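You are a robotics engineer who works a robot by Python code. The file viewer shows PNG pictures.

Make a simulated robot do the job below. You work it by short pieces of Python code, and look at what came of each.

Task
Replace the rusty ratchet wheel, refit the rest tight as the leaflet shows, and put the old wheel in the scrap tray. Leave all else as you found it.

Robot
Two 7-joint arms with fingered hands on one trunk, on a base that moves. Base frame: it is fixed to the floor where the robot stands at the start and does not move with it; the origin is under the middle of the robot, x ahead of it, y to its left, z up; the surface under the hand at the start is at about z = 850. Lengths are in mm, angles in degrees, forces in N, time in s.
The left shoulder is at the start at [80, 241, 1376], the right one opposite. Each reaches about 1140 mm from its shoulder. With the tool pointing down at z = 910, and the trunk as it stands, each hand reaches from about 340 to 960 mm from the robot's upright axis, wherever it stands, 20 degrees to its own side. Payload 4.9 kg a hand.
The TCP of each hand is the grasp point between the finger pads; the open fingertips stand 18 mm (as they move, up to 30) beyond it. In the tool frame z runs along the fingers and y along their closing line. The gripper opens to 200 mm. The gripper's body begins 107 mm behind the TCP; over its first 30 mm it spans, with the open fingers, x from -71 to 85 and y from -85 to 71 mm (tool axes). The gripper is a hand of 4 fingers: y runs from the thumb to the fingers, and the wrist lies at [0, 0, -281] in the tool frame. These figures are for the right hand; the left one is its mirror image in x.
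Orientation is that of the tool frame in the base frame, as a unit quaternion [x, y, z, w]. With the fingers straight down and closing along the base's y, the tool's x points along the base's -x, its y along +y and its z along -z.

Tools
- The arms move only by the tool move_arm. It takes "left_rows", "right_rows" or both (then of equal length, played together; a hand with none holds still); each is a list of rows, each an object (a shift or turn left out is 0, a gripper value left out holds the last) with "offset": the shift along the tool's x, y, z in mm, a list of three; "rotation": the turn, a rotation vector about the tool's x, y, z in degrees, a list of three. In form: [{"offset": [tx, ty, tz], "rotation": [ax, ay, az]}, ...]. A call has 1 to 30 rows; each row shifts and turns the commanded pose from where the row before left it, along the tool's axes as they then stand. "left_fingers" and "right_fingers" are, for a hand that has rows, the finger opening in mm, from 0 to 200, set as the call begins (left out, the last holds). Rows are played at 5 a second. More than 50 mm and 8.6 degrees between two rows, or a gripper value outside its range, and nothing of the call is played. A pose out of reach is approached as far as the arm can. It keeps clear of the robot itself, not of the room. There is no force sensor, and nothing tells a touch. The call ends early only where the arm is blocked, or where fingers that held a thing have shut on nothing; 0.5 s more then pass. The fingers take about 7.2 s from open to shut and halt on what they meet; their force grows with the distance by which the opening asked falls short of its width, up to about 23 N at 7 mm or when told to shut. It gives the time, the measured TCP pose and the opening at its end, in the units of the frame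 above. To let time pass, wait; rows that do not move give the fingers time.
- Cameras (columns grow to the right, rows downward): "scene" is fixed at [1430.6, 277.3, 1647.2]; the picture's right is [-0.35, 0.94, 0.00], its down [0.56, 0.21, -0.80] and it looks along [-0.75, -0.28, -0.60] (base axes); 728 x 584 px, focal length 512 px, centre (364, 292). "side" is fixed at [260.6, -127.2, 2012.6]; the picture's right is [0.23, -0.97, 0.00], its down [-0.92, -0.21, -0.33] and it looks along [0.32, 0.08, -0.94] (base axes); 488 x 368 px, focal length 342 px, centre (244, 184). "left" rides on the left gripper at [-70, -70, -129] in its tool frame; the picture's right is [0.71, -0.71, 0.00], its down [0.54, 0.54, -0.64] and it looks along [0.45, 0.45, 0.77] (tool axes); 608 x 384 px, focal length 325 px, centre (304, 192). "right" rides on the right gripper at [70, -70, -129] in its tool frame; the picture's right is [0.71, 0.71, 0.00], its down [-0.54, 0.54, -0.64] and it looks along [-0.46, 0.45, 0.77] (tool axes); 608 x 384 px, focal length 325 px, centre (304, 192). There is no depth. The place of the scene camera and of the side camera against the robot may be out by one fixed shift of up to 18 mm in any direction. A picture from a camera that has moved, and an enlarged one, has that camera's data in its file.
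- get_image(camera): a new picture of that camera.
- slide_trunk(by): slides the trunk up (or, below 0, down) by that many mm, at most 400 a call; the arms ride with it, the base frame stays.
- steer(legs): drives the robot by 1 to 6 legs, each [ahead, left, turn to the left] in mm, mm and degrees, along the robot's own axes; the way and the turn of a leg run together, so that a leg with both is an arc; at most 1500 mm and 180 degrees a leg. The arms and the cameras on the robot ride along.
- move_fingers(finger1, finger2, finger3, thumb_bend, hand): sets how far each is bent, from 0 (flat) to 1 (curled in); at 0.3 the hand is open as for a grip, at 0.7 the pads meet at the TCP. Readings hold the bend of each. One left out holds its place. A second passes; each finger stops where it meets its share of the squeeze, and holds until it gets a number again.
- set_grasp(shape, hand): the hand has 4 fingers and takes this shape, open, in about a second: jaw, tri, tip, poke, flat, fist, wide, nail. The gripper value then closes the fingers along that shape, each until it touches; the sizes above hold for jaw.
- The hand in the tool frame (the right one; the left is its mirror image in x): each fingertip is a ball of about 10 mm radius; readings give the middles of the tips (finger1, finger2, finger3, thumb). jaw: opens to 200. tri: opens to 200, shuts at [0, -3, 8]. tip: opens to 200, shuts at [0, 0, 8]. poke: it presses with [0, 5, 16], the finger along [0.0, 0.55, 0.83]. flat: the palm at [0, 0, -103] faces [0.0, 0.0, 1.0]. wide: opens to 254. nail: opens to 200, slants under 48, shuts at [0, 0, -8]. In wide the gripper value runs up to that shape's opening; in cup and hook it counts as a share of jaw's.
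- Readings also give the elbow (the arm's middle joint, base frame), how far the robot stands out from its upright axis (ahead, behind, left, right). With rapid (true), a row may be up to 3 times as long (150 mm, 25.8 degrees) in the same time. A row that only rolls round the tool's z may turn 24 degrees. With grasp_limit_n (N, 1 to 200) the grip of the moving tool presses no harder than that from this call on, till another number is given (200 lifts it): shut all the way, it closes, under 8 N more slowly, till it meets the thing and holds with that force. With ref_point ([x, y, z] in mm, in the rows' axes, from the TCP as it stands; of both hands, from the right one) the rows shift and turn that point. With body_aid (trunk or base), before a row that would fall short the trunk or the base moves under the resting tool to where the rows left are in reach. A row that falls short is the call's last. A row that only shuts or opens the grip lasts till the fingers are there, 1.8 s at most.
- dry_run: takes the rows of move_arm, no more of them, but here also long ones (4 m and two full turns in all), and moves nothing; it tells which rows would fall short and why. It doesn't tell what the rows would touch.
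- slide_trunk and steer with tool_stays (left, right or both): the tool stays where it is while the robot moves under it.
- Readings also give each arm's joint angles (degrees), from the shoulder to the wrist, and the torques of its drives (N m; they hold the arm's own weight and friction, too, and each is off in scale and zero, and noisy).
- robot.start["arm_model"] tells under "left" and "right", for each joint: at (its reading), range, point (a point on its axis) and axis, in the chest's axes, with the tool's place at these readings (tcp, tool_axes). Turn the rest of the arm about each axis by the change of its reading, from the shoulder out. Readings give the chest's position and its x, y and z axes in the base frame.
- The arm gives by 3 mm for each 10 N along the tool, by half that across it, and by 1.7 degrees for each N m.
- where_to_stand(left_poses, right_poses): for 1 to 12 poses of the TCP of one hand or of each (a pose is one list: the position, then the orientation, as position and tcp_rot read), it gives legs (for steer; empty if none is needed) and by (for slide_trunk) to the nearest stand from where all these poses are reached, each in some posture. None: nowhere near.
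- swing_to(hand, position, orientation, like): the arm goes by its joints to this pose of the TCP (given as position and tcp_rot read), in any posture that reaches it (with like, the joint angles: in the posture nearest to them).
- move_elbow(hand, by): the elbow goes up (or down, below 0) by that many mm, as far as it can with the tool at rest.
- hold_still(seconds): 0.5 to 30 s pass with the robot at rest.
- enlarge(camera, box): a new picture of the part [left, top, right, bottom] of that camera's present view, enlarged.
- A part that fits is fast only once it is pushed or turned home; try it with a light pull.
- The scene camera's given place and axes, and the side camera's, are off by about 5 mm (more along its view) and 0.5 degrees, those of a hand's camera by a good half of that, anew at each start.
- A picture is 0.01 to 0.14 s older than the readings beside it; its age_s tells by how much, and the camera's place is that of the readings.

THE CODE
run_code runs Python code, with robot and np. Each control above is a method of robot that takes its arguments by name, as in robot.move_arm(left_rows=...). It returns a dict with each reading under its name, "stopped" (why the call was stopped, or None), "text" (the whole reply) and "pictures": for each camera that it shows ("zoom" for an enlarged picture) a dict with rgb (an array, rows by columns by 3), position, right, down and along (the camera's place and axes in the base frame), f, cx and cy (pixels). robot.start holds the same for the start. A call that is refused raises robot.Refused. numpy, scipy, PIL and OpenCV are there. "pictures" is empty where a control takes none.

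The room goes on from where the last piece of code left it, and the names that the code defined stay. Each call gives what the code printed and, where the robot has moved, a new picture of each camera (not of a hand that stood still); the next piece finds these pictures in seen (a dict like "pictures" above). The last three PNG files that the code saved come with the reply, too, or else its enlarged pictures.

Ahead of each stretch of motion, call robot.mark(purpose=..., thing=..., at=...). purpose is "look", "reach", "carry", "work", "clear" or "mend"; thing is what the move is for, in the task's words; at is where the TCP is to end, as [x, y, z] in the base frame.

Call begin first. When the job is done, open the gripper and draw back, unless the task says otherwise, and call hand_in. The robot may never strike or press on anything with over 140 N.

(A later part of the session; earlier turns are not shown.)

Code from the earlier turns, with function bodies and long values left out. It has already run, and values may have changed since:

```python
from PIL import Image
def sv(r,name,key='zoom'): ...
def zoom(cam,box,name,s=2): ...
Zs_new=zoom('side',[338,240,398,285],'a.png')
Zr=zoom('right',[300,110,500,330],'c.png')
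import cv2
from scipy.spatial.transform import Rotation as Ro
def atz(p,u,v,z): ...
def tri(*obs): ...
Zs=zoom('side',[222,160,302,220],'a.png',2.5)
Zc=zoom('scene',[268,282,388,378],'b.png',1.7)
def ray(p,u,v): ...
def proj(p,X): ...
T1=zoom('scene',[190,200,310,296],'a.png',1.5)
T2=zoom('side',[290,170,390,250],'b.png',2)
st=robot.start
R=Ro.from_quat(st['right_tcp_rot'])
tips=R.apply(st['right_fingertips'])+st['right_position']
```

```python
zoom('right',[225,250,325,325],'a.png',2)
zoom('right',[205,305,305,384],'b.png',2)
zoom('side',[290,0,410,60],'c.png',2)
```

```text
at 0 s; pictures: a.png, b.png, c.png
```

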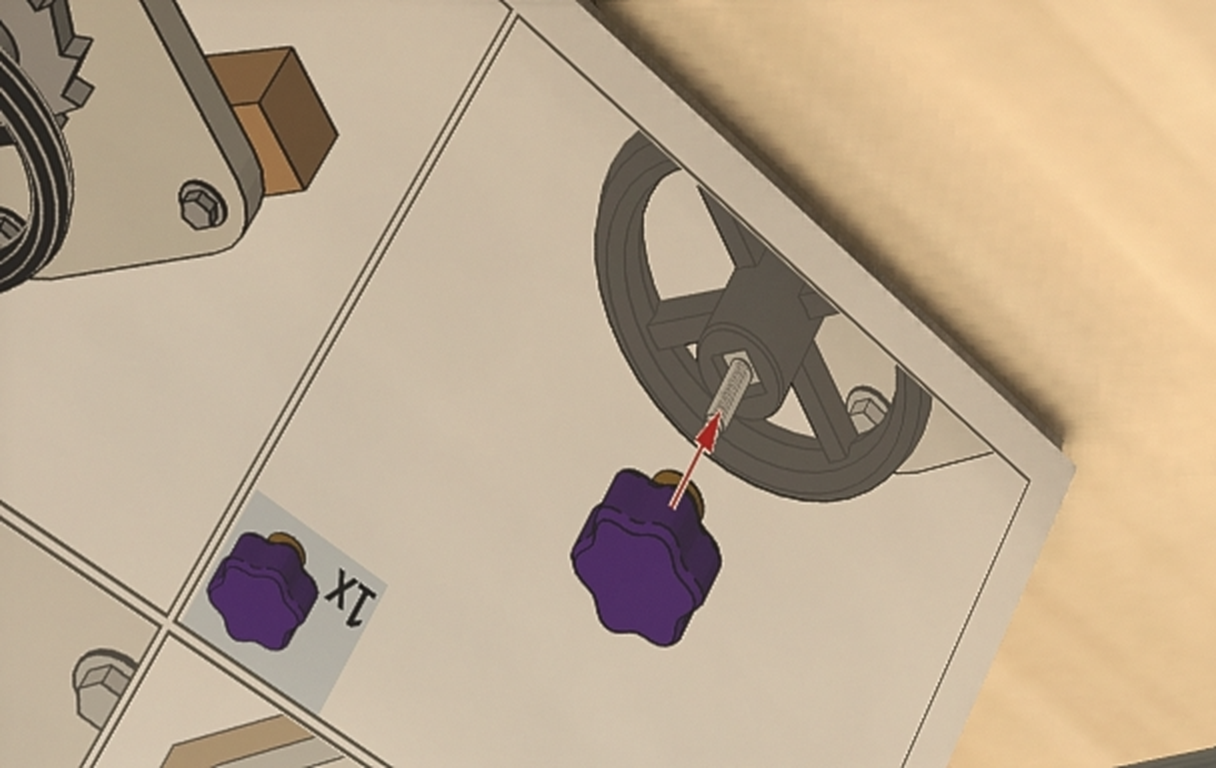

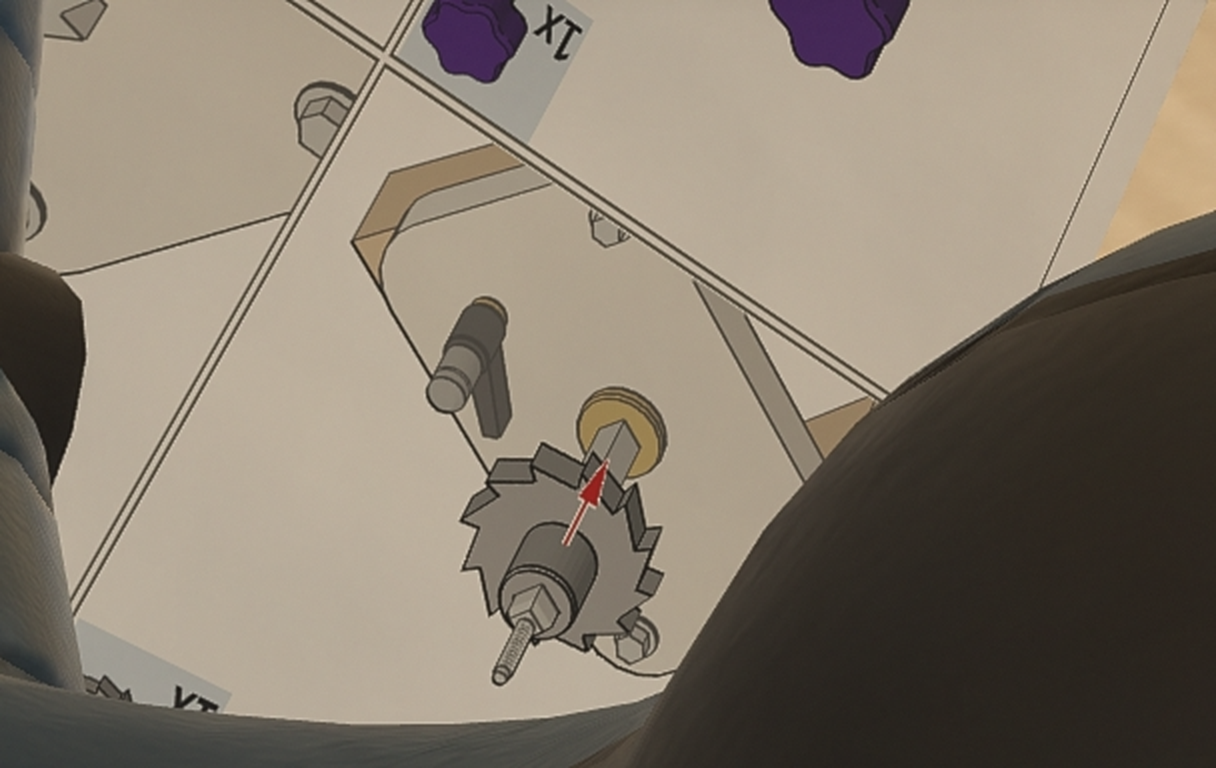

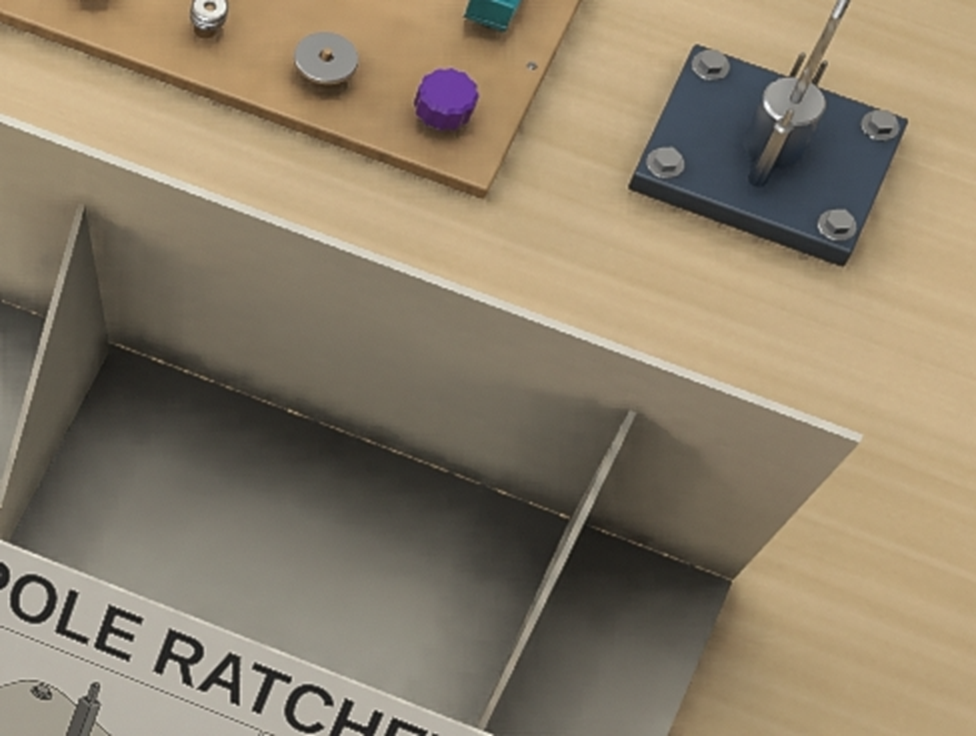

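```python
SH=np.array([-8.5,-4.8,-8.7])
def fx(p):
    q=dict(p); q['position']=np.array(p['position'])+SH; return q
C=np.array([629.3,-111.2])
def pol(X,c=C): d=X[:2]-c; return round(float(np.hypot(*d)),1),round(float(np.degrees(np.arctan2(d[1],d[0]))),1)
print('knob lobes',[pol(atz(fx(Zs),u,v,977)) for u,v in [(645,220),(740,265),(748,366),(655,417),(560,376),(554,276)]])
print('knob valleys',[pol(atz(fx(Zs),u,v,977)) for u,v in [(692,247),(742,318),(603,251),(558,335)]])
print('rim out',[pol(atz(fx(Zs),u,v,931.5)) for u,v in [(352,385),(927,400),(640,121),(640,664)]])
print('rim in',[pol(atz(fx(Zs),u,v,931.5)) for u,v in [(415,385),(865,400),(640,178),(640,602)]])
print('spokes',[pol(atz(fx(Zs),u,v,935)) for u,v in [(436,291),(855,478),(736,190),(543,580)]])
print('old teeth',[pol(atz(fx(Zs),u,v,892)) for u,v in [(439,411),(449,502),(754,308),(812,386)]])
print('tooth tri',tri((fx(Zs),439,411),(fx(Zc),761,539)),tri((fx(Zs),754,308),(fx(Zc),472,526)))
def circ(c,r,z,n=72):
    a=np.linspace(0,2*np.pi,n); return np.c_[c[0]+r*np.cos(a),c[1]+r*np.sin(a),np.full(n,z)]
def overlay(p,curves,name,col=(0,255,0)):
    s=p.get('s',1); im=Image.fromarray(p['rgb']); im=np.array(im.resize((int(im.width*s),int(im.height*s)),Image.LANCZOS))
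    for cv in curves:
        q=proj(p,np.array(cv,float)); 
        if len(q)==1: cv2.drawMarker(im,tuple(np.int32(q[0])),col,cv2.MARKER_CROSS,12,1)
        else: cv2.polylines(im,[np.int32((q-0.5)*16)],False,col,1,cv2.LINE_AA,4)
    Image.fromarray(im).save(name)
overlay(fx(Zc),[circ(C,21,977),circ(C,21,964),circ(C,16,956),circ(C,16,926),circ(C,15,912),circ(C,42,892),circ(C,42,884)],'a.png')
P=[atz(fx(Zs_new),u,v,858) for u,v in [(491,161),(597,201),(678,291),(706,402),(679,510),(599,582),(491,598),(381,557),(302,466),(274,352),(302,247),(382,176)]]
N=np.mean(P,0)[:2]; print('new',N,[pol(x,N) for x in P])
for z in (870,874,878):
    Q=[atz(fx(Zs_new),u,v,z) for u,v in [(492,319),(564,346),(545,417),(473,389)]]; q=np.mean(Q,0); print(z,q,[pol(x,q[:2]) for x in Q])
print('tray',[tri((fx(robot.start['pictures']['side']),*a),(fx(robot.start['pictures']['scene']),*b)) for a,b in [((410.5,168.3),(98,332)),((447.3,194),(71,301))]])
zoom('scene',[55,255,175,351],'b.png',1.5)
```

```text
knob lobes [(22.5, 12.8), (23.4, -45.0), (23.2, -102.8), (21.4, -163.4), (22.1, 137.1), (21.6, 75.9)]
knob valleys [(19.1, -17.9), (20.0, -75.4), (17.8, 42.9), (18.9, 113.1)]
rim out [(61.5, 101.7), (63.4, -78.7), (63.4, 11.0), (61.5, -167.0)]
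rim in [(47.8, 101.3), (50.0, -79.1), (49.9, 10.7), (47.7, -166.7)]
spokes [(48.4, 76.1), (51.3, -101.0), (51.1, -13.5), (48.5, 167.8)]
old teeth [(42.7, 90.8), (41.6, 120.5), (45.0, -28.3), (44.9, -57.3)]
tooth tri (array([633.82, -72.78, 882.67]), [5.22, 5.22]) (array([ 667.12, -131.74,  895.86]), [0.88, 0.88])
new [ 469.32 -499.55] [(43.6, 6.0), (43.8, -23.4), (43.7, -53.8), (43.2, -83.4), (43.4, -113.8), (43.4, -144.0), (43.4, -173.5), (43.7, 156.6), (43.5, 126.8), (43.3, 96.5), (43.6, 66.6), (43.8, 36.2)]
870 [ 470.19 -501.04  870.  ] [(10.4, 36.5), (10.5, -53.1), (10.5, -143.9), (10.4, 126.6)]
874 [ 469.42 -499.74  874.  ] [(10.4, 36.5), (10.5, -53.1), (10.4, -143.9), (10.4, 126.6)]
878 [ 468.65 -498.44  878.  ] [(10.3, 36.5), (10.4, -53.1), (10.4, -143.9), (10.4, 126.6)]
tray [(array([ 822.68, -596.26,  883.98]), [4.85, 4.85]), (array([ 758.33, -730.46,  886.2 ]), [1.15, 1.15])]
at 0 s; pictures: a.png, b.png
```

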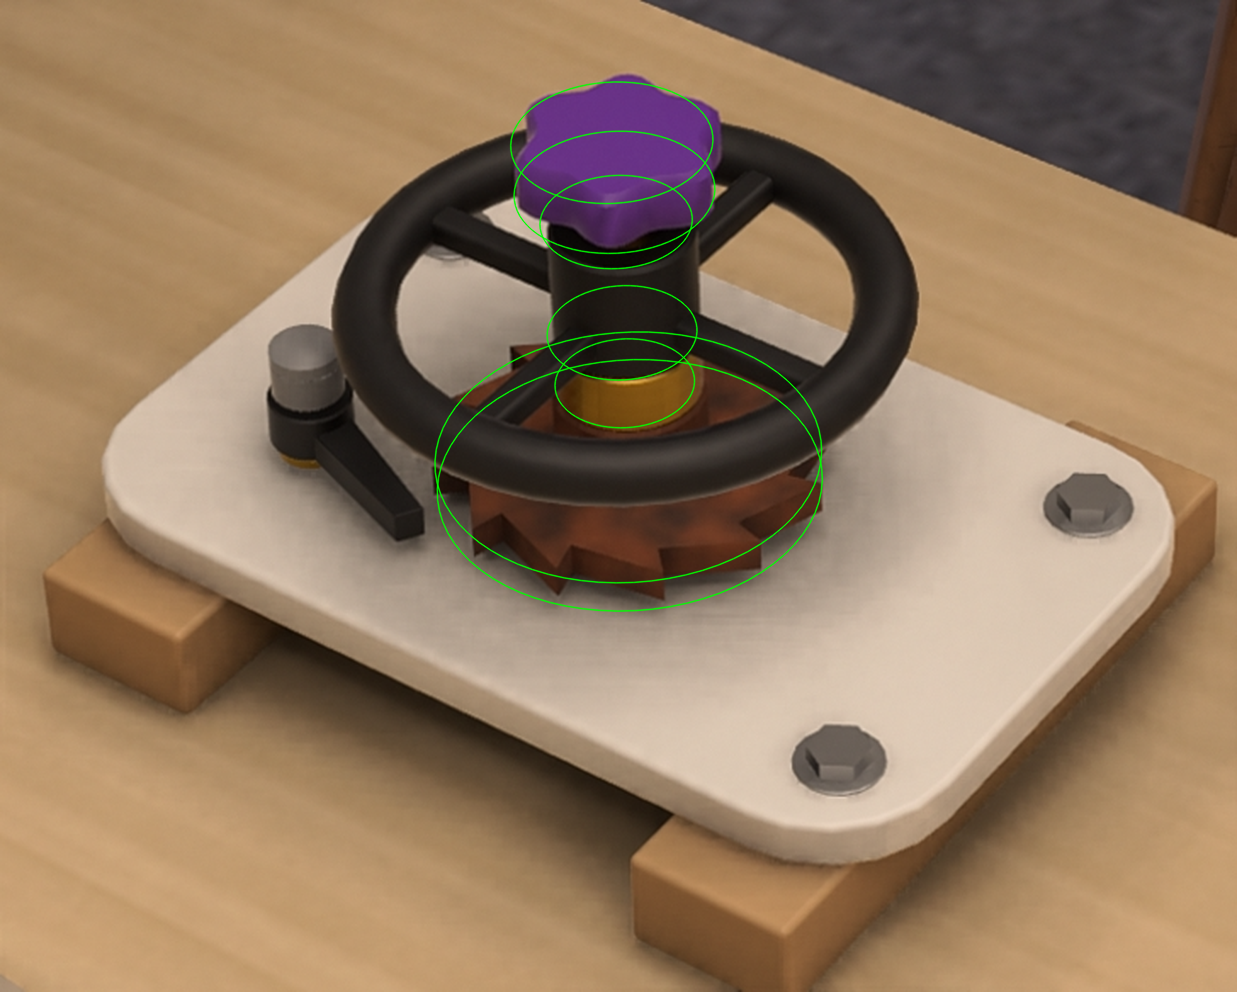

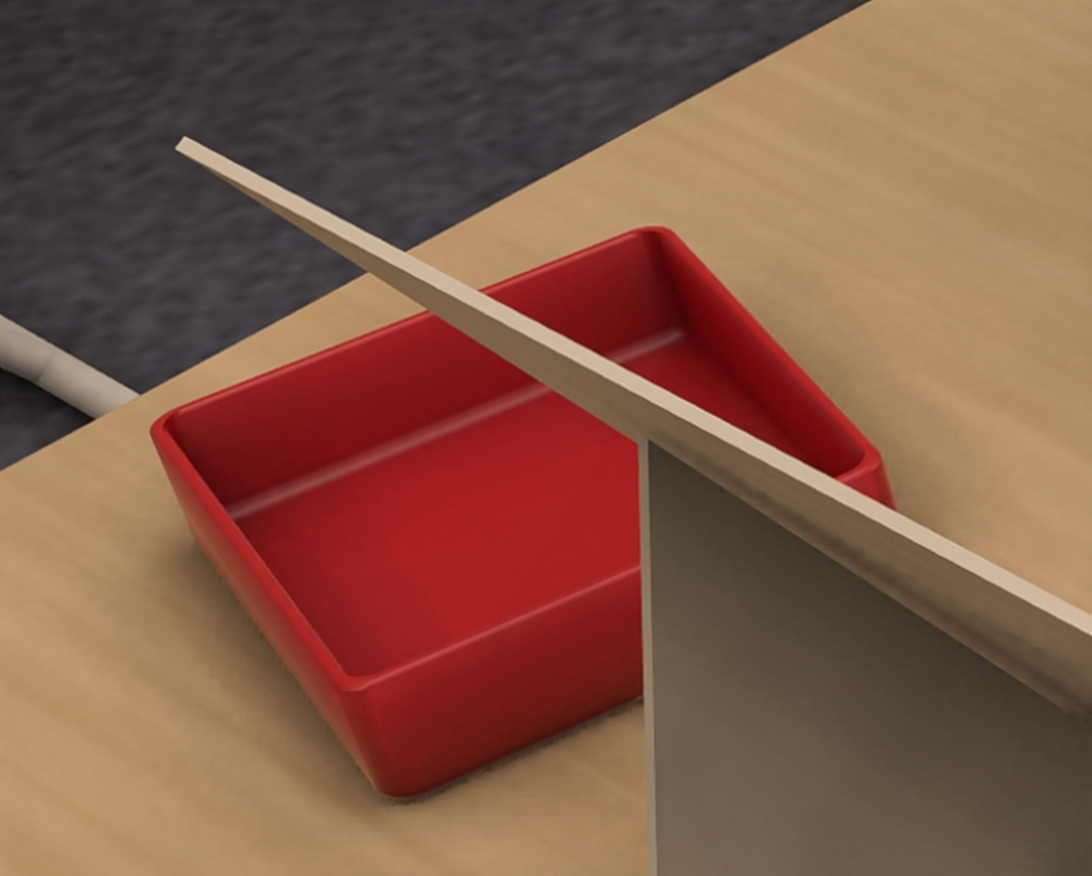

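```python
R0=Ro.from_quat([0,1,0,0])
def RY(y): return Ro.from_euler('z',y,degrees=True)*R0
def yawof(q):
    m=(Ro.from_quat(q)*R0.inv()); return m.as_euler('ZYX',degrees=True)
cmd={'p':np.array(st['right_position'],float),'R':RY(0),'y':0.0}
LOG=[]
def rows_for(poses):
    p,R=cmd['p'].copy(),cmd['R']; rows=[]
    for q,y in poses:
        Rn=RY(y); rows.append({'offset':[float(x) for x in R.inv().apply(np.array(q)-p)],'rotation':[float(x) for x in (R.inv()*Rn).as_rotvec(degrees=True)]}); p,R=np.array(q,float),Rn
    return rows
def rep(r):
    global last; last=r
    LOG.append((cmd['p'].copy(),cmd['y'],r))
    print('t',r['clock'],'stop',r['stopped'],'| cmd',cmd['p'],round(cmd['y'],1),'| meas',r['right_position'],yawof(r['right_tcp_rot']),'open',r['right_opening'],'j7',r['right_joint angles'][6],'tq',r['right_joint torques'])
    return r
def play(poses,**kw):
    r=robot.move_arm(right_rows=rows_for(poses),**kw)
    cmd['p']=np.array(poses[-1][0],float); cmd['y']=poses[-1][1]; cmd['R']=RY(cmd['y'])
    if r['stopped']: print(r['text'])
    return rep(r)
def path(pts,y1=None,step=35,rad=30,yr=(0,1),nmin=2):
    pts=[cmd['p']]+[np.array(p,float) for p in pts]; y0=cmd['y']; y1=y0 if y1 is None else y1
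    D=[pts[0]]
    for i in range(1,len(pts)-1):
        a,b,c=pts[i-1:i+2]; la,lc=np.linalg.norm(b-a),np.linalg.norm(c-b)
        A=b+(a-b)/la*min(rad,la/2); B=b+(c-b)/lc*min(rad,lc/2)
        for t in np.linspace(0,1,12): D.append((1-t)**2*A+2*t*(1-t)*b+t*t*B)
    D.append(pts[-1]); D=np.array(D); s=np.r_[0,np.cumsum(np.linalg.norm(np.diff(D,axis=0),axis=1)+1e-9)]
    for n in range(nmin,200):
        t=np.arange(n+1)/n; e=0.5*t+0.5*(3*t*t-2*t**3)
        P=np.c_[[np.interp(e*s[-1],s,D[:,k]) for k in range(3)]].T
        Y=y0+(y1-y0)*np.clip((t-yr[0])/(yr[1]-yr[0]),0,1)
        if np.linalg.norm(np.diff(P,axis=0),axis=1).max()<=step and np.abs(np.diff(Y)).max()<=8.4: break
    return [(P[i],float(Y[i])) for i in range(1,n+1)]
ps=path([[608,-225,1040],[629,-111.2,1015]],-164.5,rad=100)
test=ps[3::4]+[(np.array([629,-111,975.]),-164.5+30*i) for i in range(0,11)]
print(len(ps)); print(robot.dry_run(right_rows=rows_for(test))['text'])
```

```text
20
every row is in reach
right fingertips at the last pose, as now bent (base frame): [[706.0, -187.0, 967.0], [552.0, -188.0, 967.0], [550.0, -34.0, 967.0], [705.0, -32.0, 967.0]]
at 0 s; pictures: scene, side
```

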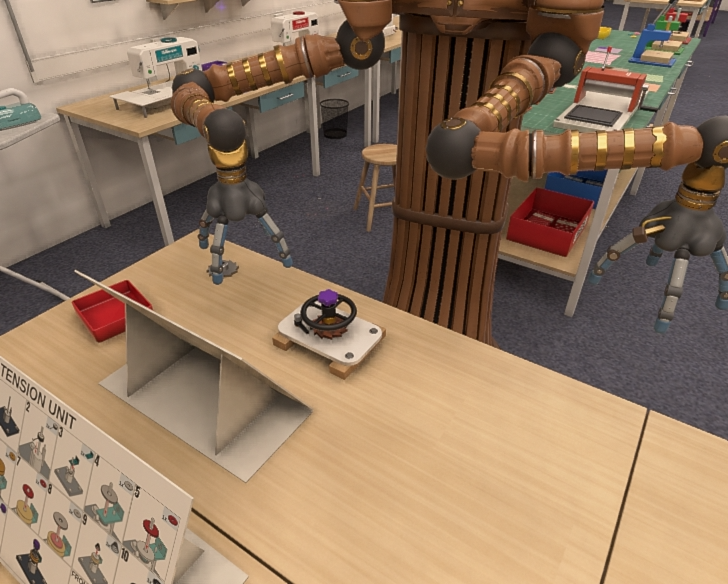

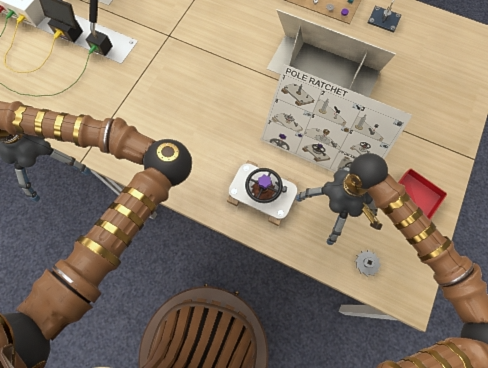

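```python
robot.mark(purpose='reach',thing='knob',at=[629,-111,976])
r=play(ps,right_fingers=70)
H1=zoom('right',[154,60,454,300],'a.png',2)
S1=zoom('scene',[268,255,388,351],'b.png',1.7)
D1=zoom('side',[325,125,395,178],'c.png',2)
print(r['text'])
```

```text
t 5.1 stop None | cmd [ 629.  -111.2 1015. ] -164.5 | meas [627.7, -109.1, 1015.2] [-164.71    0.02   -0.11] open 70.0 j7 143.6 tq [0.95, 32.61, 16.05, 5.95, -0.29, -0.6, -0.08]
clock: 5.1
left_position: [506.4, 517.0, 1078.5]
left_tcp_rot: [0.0, 1.0, 0.001, -0.001]
left_opening: 199.4
left_shape: jaw
left_bend: [0.3, 0.3, 0.3, 0.3]
left_fingertips: [[-110.0, 0.0, 7.8], [-0.2, 110.0, 7.9], [109.8, -0.7, 7.5], [0.9, -109.2, 8.3]]
left_joint angles: [-22.9, 79.2, 84.7, 119.8, -83.0, -99.8, -5.8]
left_joint torques: [-4.46, 27.78, -11.9, 1.85, 0.19, 0.08, 0.19]
left_elbow: [501.5, 110.8, 1295.4]
right_position: [627.7, -109.1, 1015.2]
right_tcp_rot: [0.991, 0.133, 0.0, -0.001]
right_opening: 70.0
right_shape: jaw
right_bend: [0.56, 0.56, 0.56, 0.56]
right_fingertips: [[44.9, -0.3, 8.6], [-0.4, 44.8, 7.4], [-46.2, -0.2, 8.1], [0.1, -44.3, 7.4]]
right_joint angles: [39.0, 72.1, -85.9, 109.9, 74.1, -99.5, 143.6]
right_joint torques: [0.95, 32.61, 16.05, 5.95, -0.29, -0.6, -0.08]
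right_elbow: [437.3, -475.4, 1242.2]
right joints allow a turn about the tool's z of: [30.0, -310.0]
trunk travel left (down, up): [-393.0, 447.0]
robot x, y, heading: [-1.7, -0.4, -0.0]
stands out: [721.0, 300.0, 639.0, 559.0]
chest position: [6.1, 0.9, 1376.2]
chest axes: [[1.0, 0.0, -0.005], [0.0, 1.0, 0.0002], [0.005, -0.0002, 1.0]]
at 5 s; pictures: scene, right, side, a.png, b.png, c.png
```

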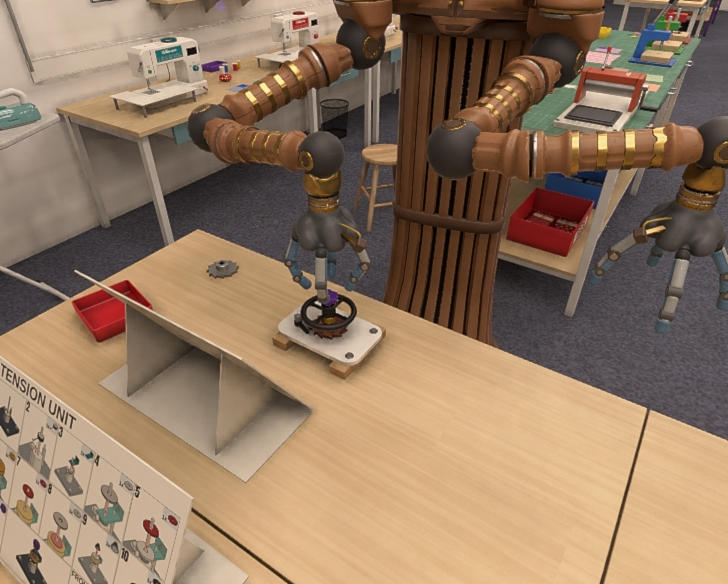

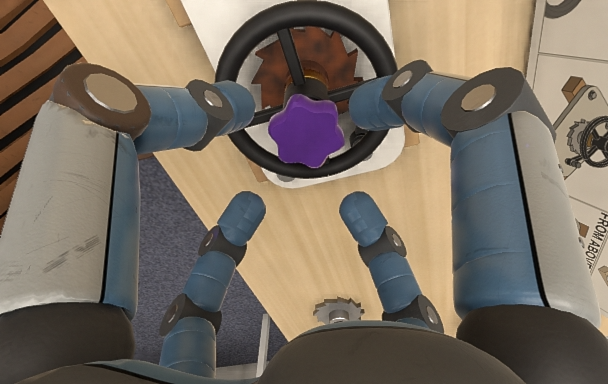

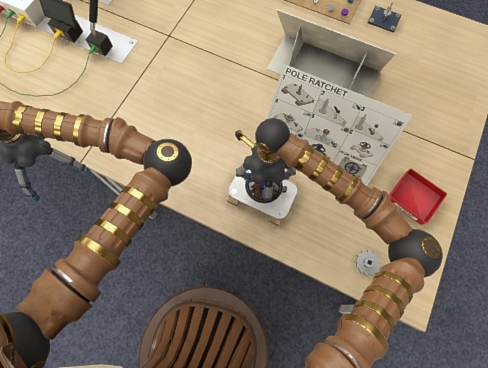

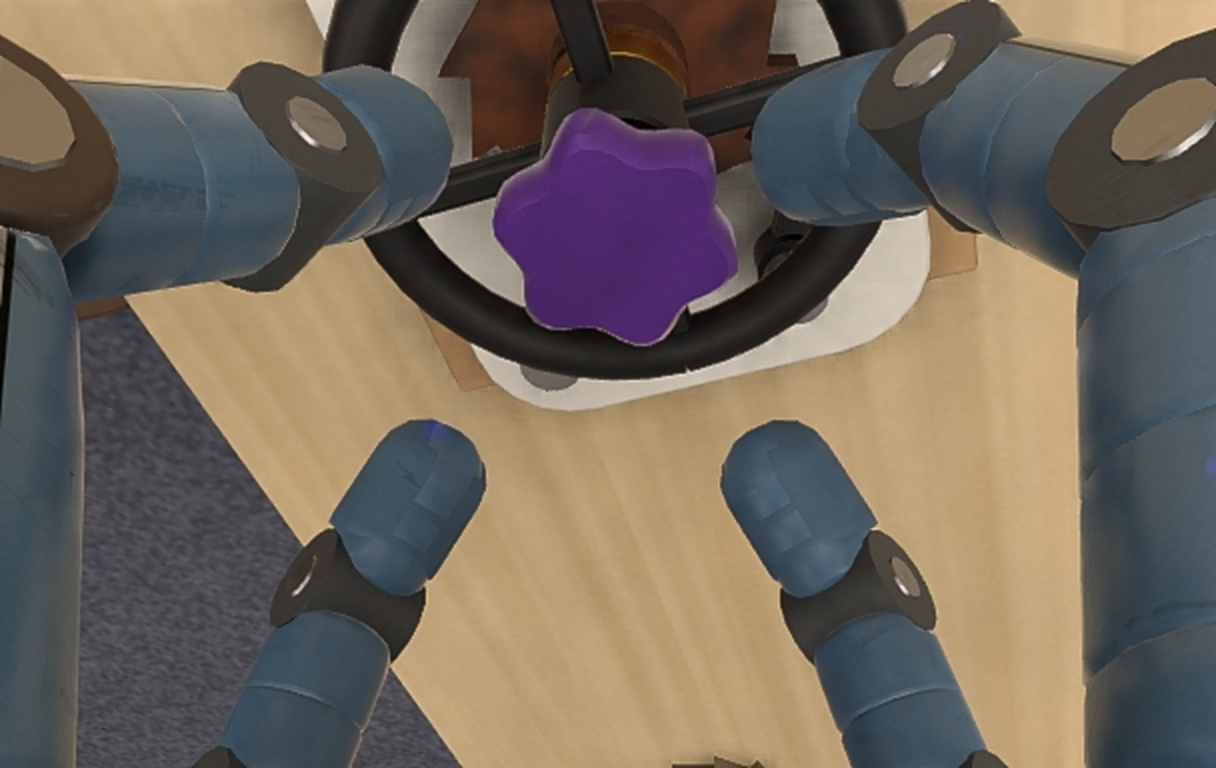

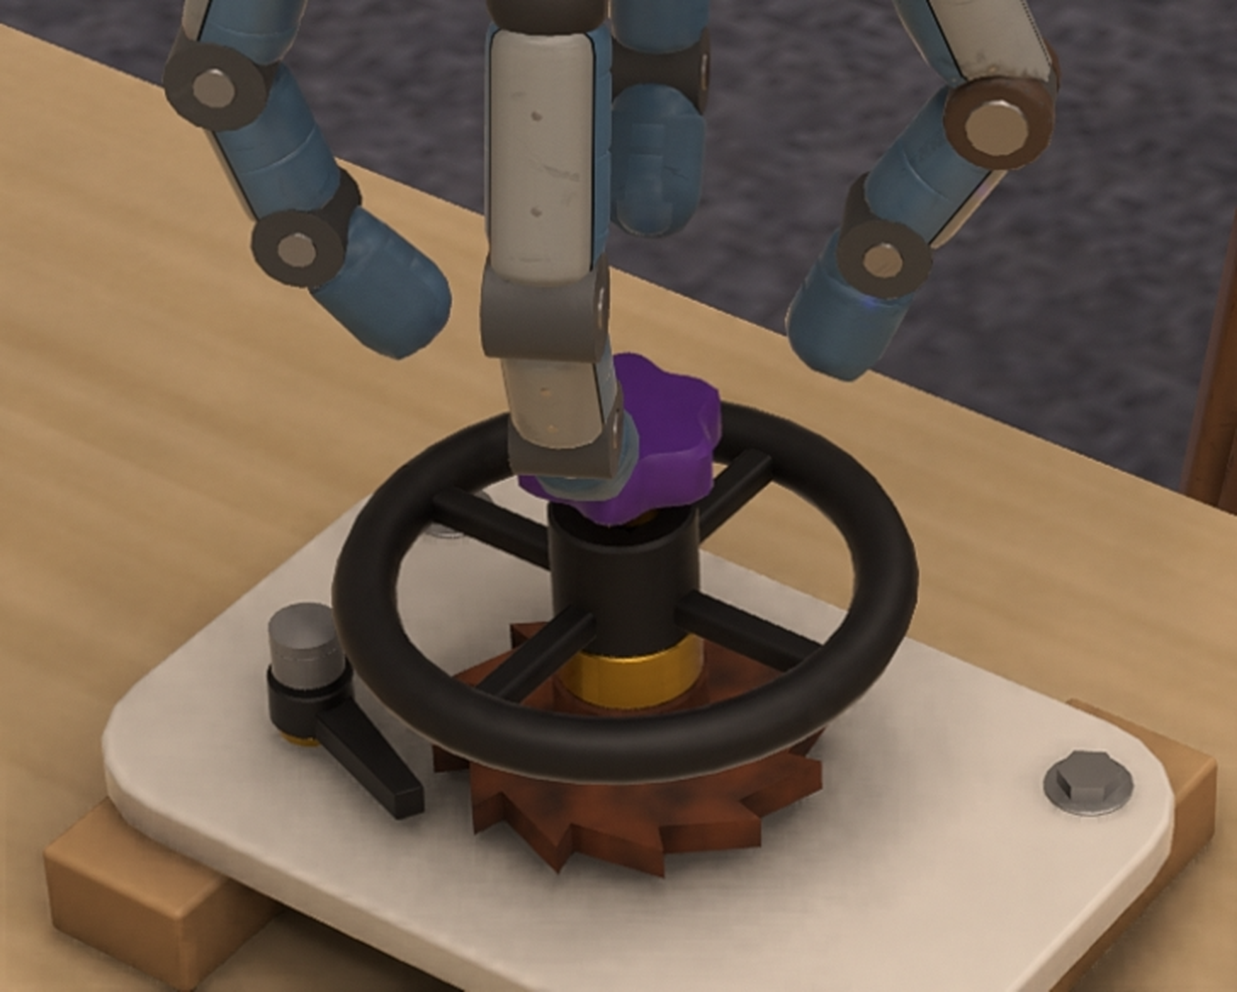

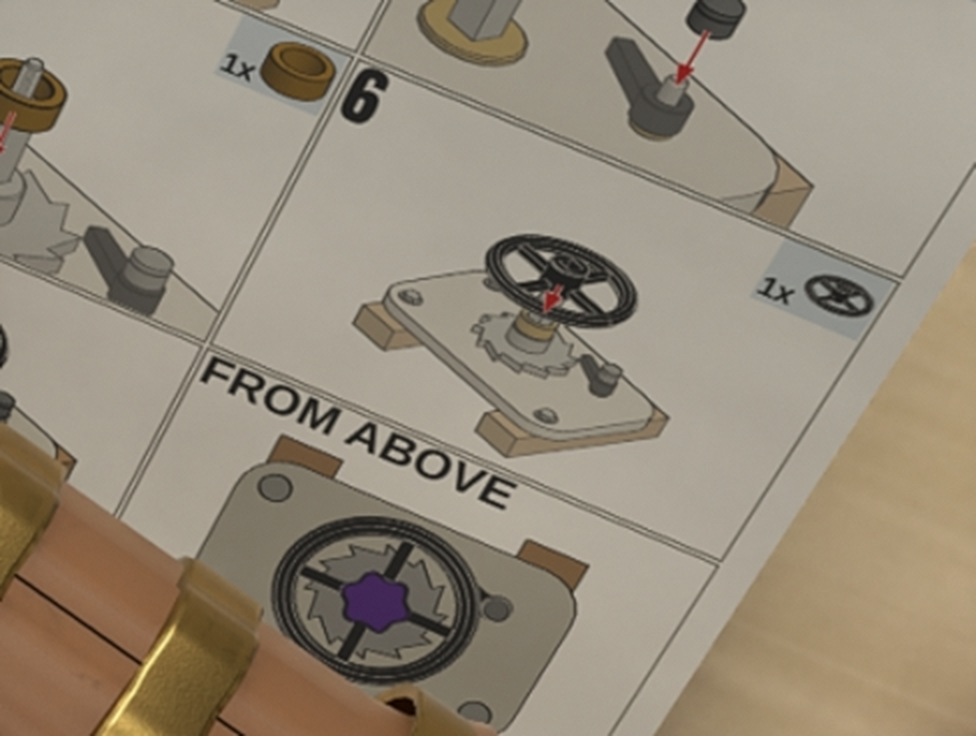

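```python
def toolpose(r): return np.array(r['right_position'],float),Ro.from_quat(r['right_tcp_rot'])
def camtool(p,r):
    t,R=toolpose(r); return R.inv().apply(np.array(p['position'])-t),R.inv().apply([p['right'],p['down'],p['along']])
with np.printoptions(precision=4):
    print(camtool(H1,r)); print(camtool(Zr,st))
t,R=toolpose(r)
tl=np.array([[45,0,8],[0,45,8],[-45,0,8],[0,-45,8.]]); tips=R.apply(tl)+t
def ball(p,X,rad=10):
    d=X-p['position']; d/=np.linalg.norm(d); a=np.cross(d,[0,0,1]); a/=np.linalg.norm(a); b=np.cross(d,a); th=np.linspace(0,2*np.pi,60)
    return X+rad*(np.outer(np.cos(th),a)+np.outer(np.sin(th),b))
def star(c,z,a0,r0=20.75,dr=1.75):
    a=np.linspace(0,2*np.pi,145); rr=r0+dr*np.cos(6*(a-np.radians(a0))); return np.c_[c[0]+rr*np.cos(a),c[1]+rr*np.sin(a),np.full(145,z)]
L=[(644,345),(737,265),(700,170),(580,150),(497,222),(538,320)]
for z in (975,977,979):
    Q=[atz(H1,u,v,z) for u,v in L]; q=np.mean(Q,0); print(q,[pol(x,q[:2]) for x in Q])
print('foot',tri((H1,976,269),(Zr,295,321)),'footNR',tri((H1,460,391),(Zr,814,84)))
overlay(H1,[ball(H1,x) for x in tips]+[star(C,977,15.5),star(C,965,15.5),circ(C,16,926),circ(C,62,931.5)],'a.png')
overlay(fx(S1),[ball(fx(S1),x) for x in tips]+[star(C,977,15.5)],'b.png')
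Zc_new=zoom('scene',[185,235,265,299],'c.png',1.5)
```

```text
(array([  68.1334,  -70.3777, -126.9426]), array([[ 0.7088,  0.7054,  0.0001],
       [-0.5397,  0.5423, -0.6439],
       [-0.4543,  0.4563,  0.7651]]))
(array([  70.155 ,  -69.945 , -127.5001]), array([[ 0.7065,  0.7077,  0.0011],
       [-0.5413,  0.5414, -0.6434],
       [-0.4558,  0.4539,  0.7656]]))
[ 627.29 -109.89  975.  ] [(22.5, -105.0), (22.8, -38.1), (21.5, 17.7), (20.5, 78.2), (22.2, 135.9), (21.8, -163.2)]
[ 627.86 -108.85  977.  ] [(22.2, -105.0), (22.6, -38.1), (21.3, 17.7), (20.3, 78.2), (22.0, 135.9), (21.5, -163.2)]
[ 628.43 -107.82  979.  ] [(21.9, -105.0), (22.3, -38.1), (21.0, 17.7), (20.0, 78.2), (21.7, 135.9), (21.3, -163.2)]
foot (array([ 689.39, -225.36,  868.37]), [0.02, 0.02]) footNR (array([ 525.06, -186.46,  868.86]), [0.06, 0.06])
at 5 s; pictures: a.png, b.png, c.png
```

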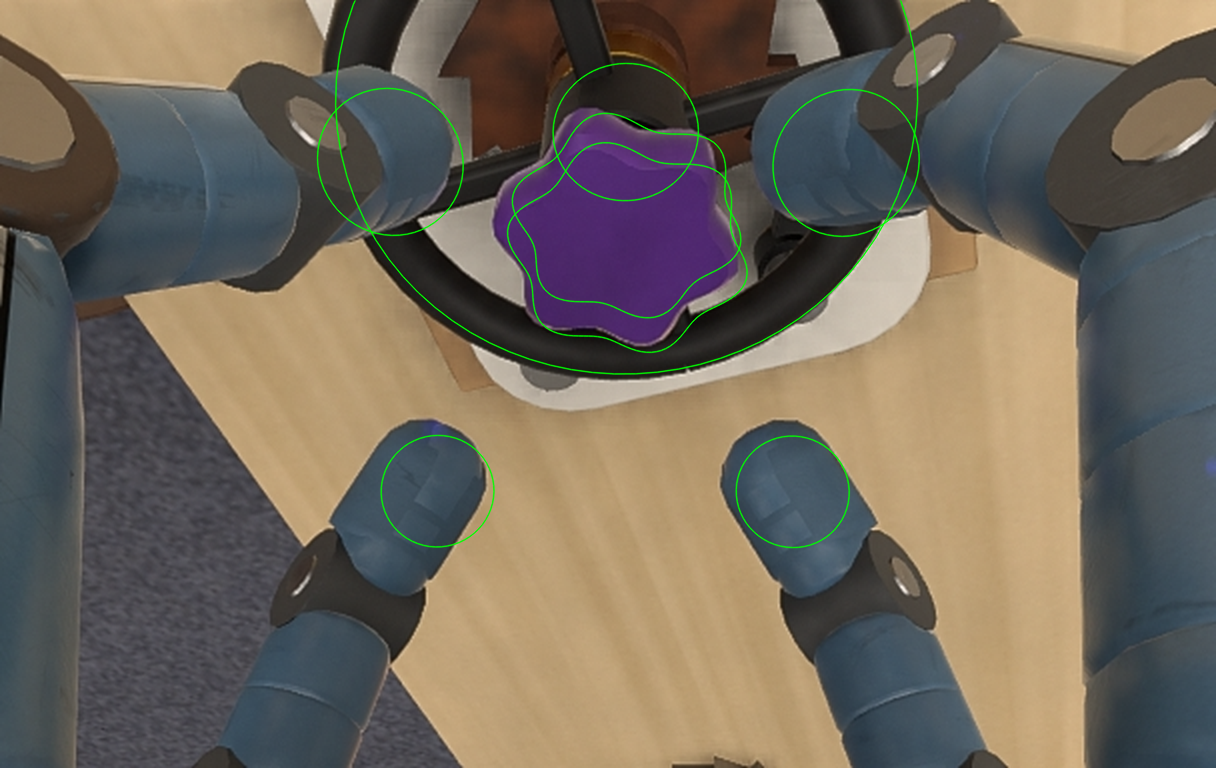

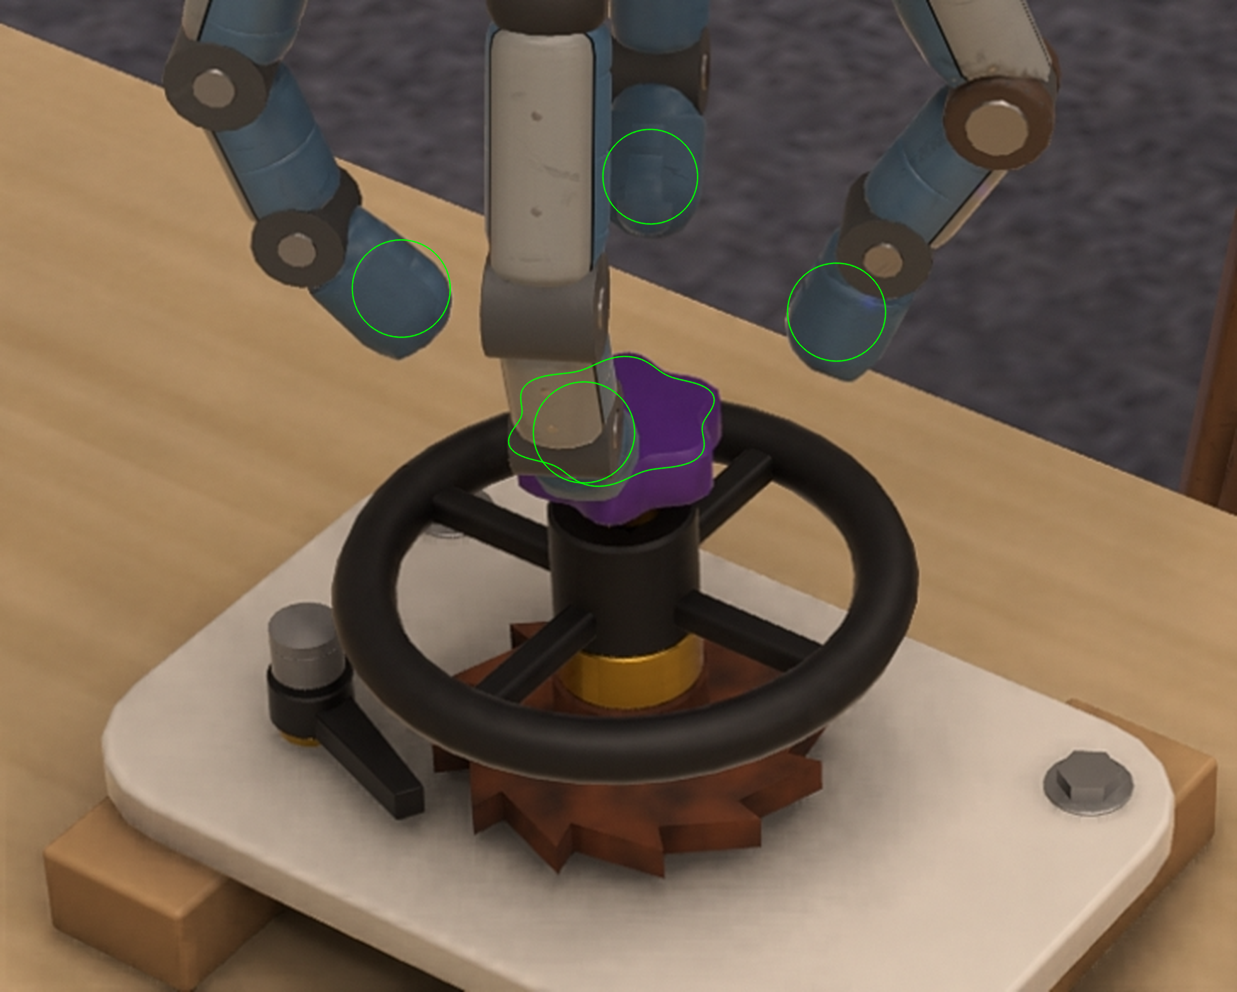

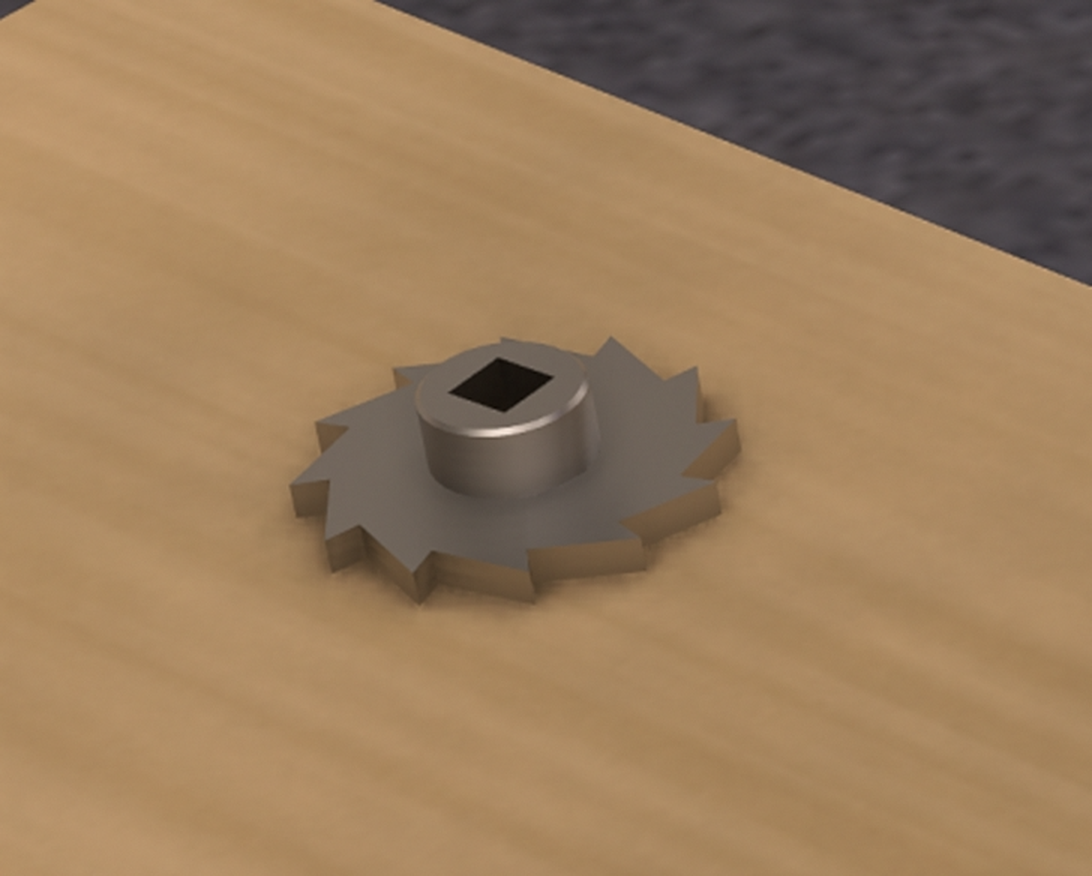

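```python
cmd['p']=np.array([627.7,-109.1,1015.2])
C=np.array([629.2,-109.9])
def hold(n=1): return [(cmd['p'].copy(),cmd['y'])]*n
play(path([[*C,979]],step=14))
r=play(hold(),right_fingers=25)
print(r['right_fingertips'])
H2=zoom('right',[154,60,454,300],'a.png',2); H2r=r
S2=zoom('scene',[268,255,388,351],'b.png',1.7)
print(camtool(H2,r)[0])
```

```text
t 6.3 stop None | cmd [ 629.2 -109.9  979. ] -164.5 | meas [630.4, -109.0, 978.6] [-164.71    0.02   -0.11] open 70.0 j7 142.3 tq [1.9, 31.45, 15.8, 6.85, -0.34, -0.43, -0.05]
t 8.3 stop None | cmd [ 629.2 -109.9  979. ] -164.5 | meas [629.5, -110.2, 978.5] [-164.71   -0.08   -0.24] open 41.7 j7 142.5 tq [2.09, 36.44, 20.47, 7.41, -0.48, -1.38, -0.26]
[[29.2, 0.6, 7.2], [0.3, 28.4, 7.5], [-26.9, -0.8, 7.0], [0.1, -28.1, 6.3]]
[  67.81  -71.42 -126.6 ]
at 8 s; pictures: scene, right, side, a.png, b.png
```

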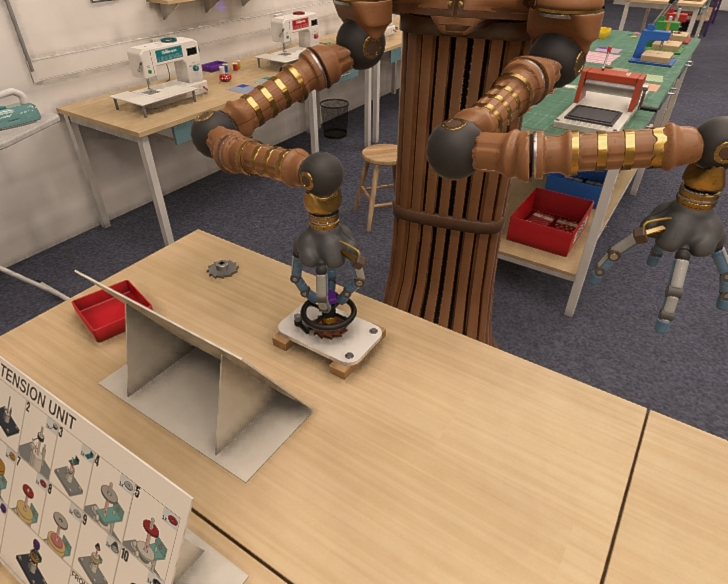

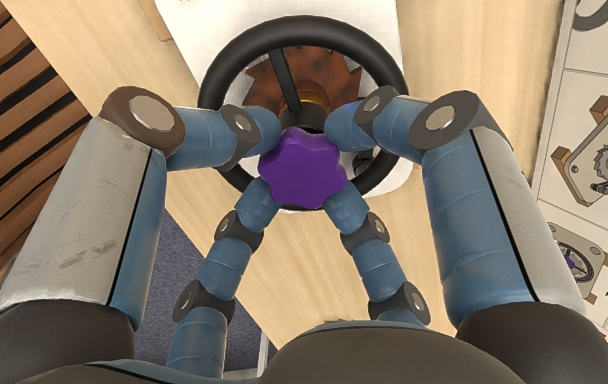

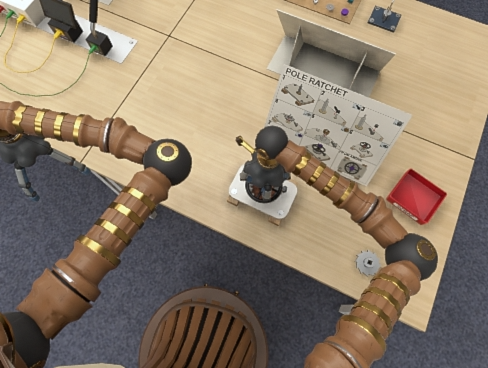

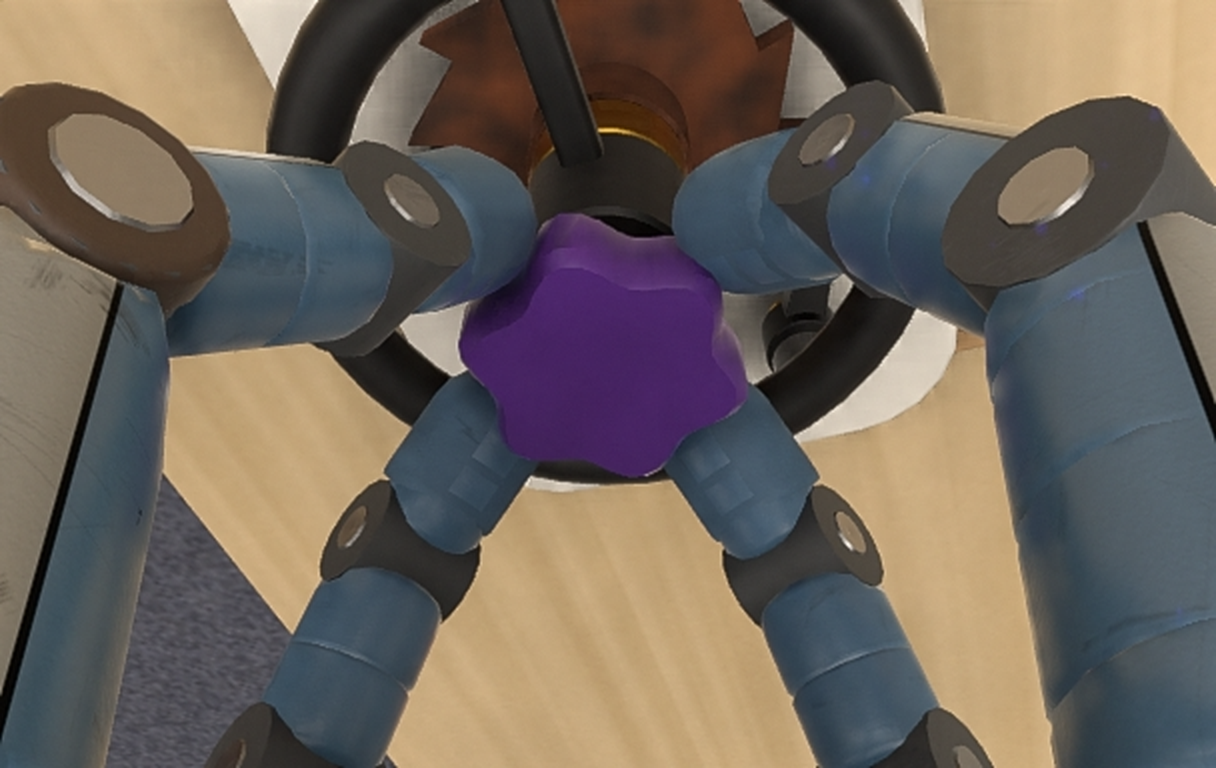

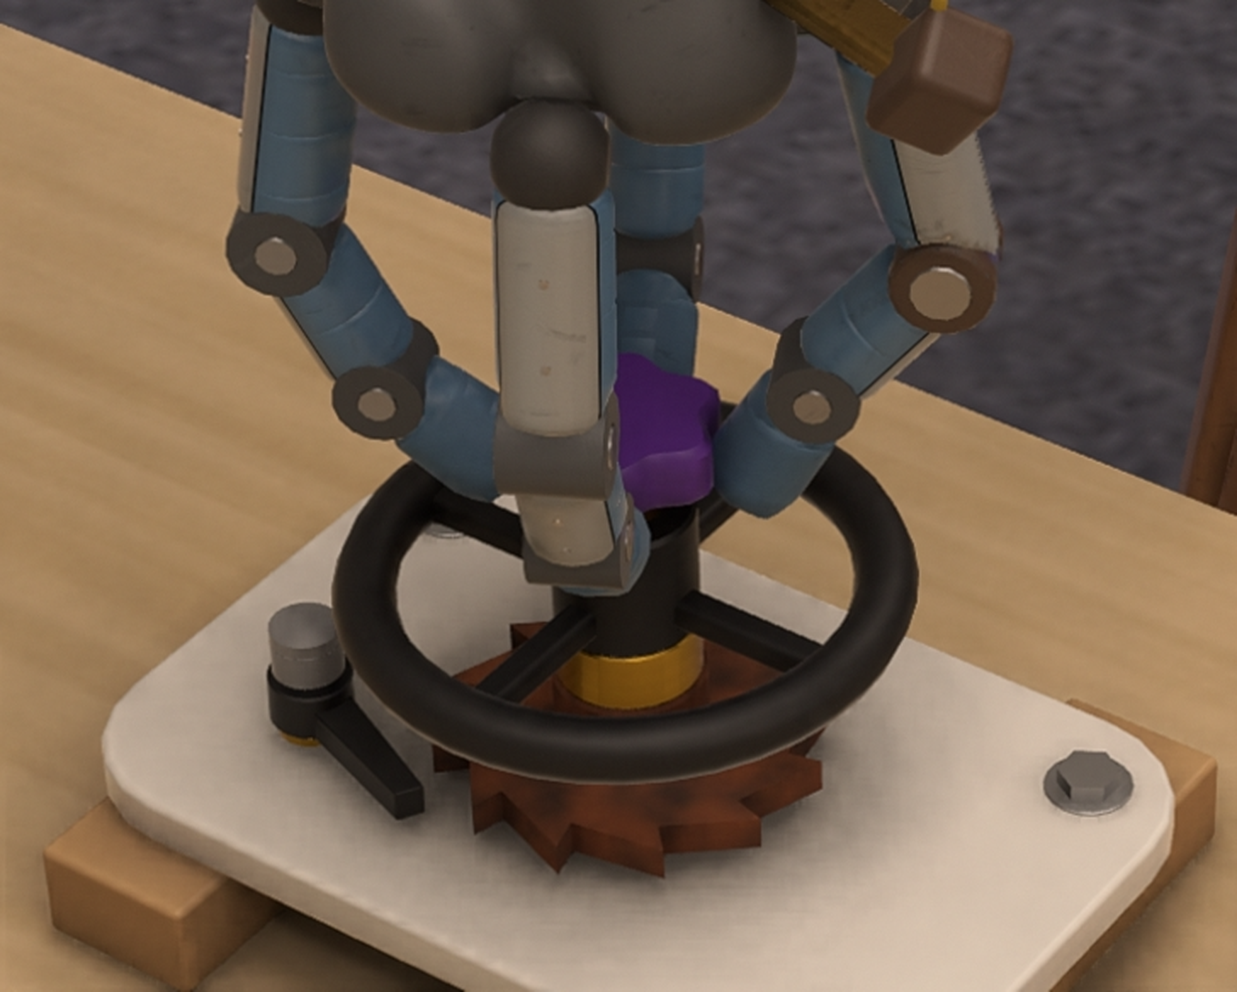

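```python
def turn(dy,dz=0,step=22):
    n=int(np.ceil(abs(dy)/step)); p0=cmd['p'].copy(); y0=cmd['y']
    return [(p0+[0,0,dz*i/n],y0+dy*i/n) for i in range(1,n+1)]
robot.mark(purpose='work',thing='knob',at=[629,-110,980])
r=play(turn(32,0,8))
H3=zoom('right',[154,60,454,300],'a.png',2); H3r=r
S3=zoom('scene',[268,255,388,351],'b.png',1.7)
print(r['right_fingertips'])
```

```text
t 9.6 stop None | cmd [ 629.2 -109.9  979. ] -132.5 | meas [627.4, -112.6, 977.1] [-132.87   -0.01   -0.26] open 42.5 j7 111.3 tq [2.26, 36.09, 21.5, 6.02, -1.45, -0.03, -0.08]
[[31.0, -1.2, 7.6], [2.4, 27.8, 7.0], [-24.9, 0.0, 6.7], [0.1, -28.1, 6.3]]
at 10 s; pictures: scene, right, side, a.png, b.png
```

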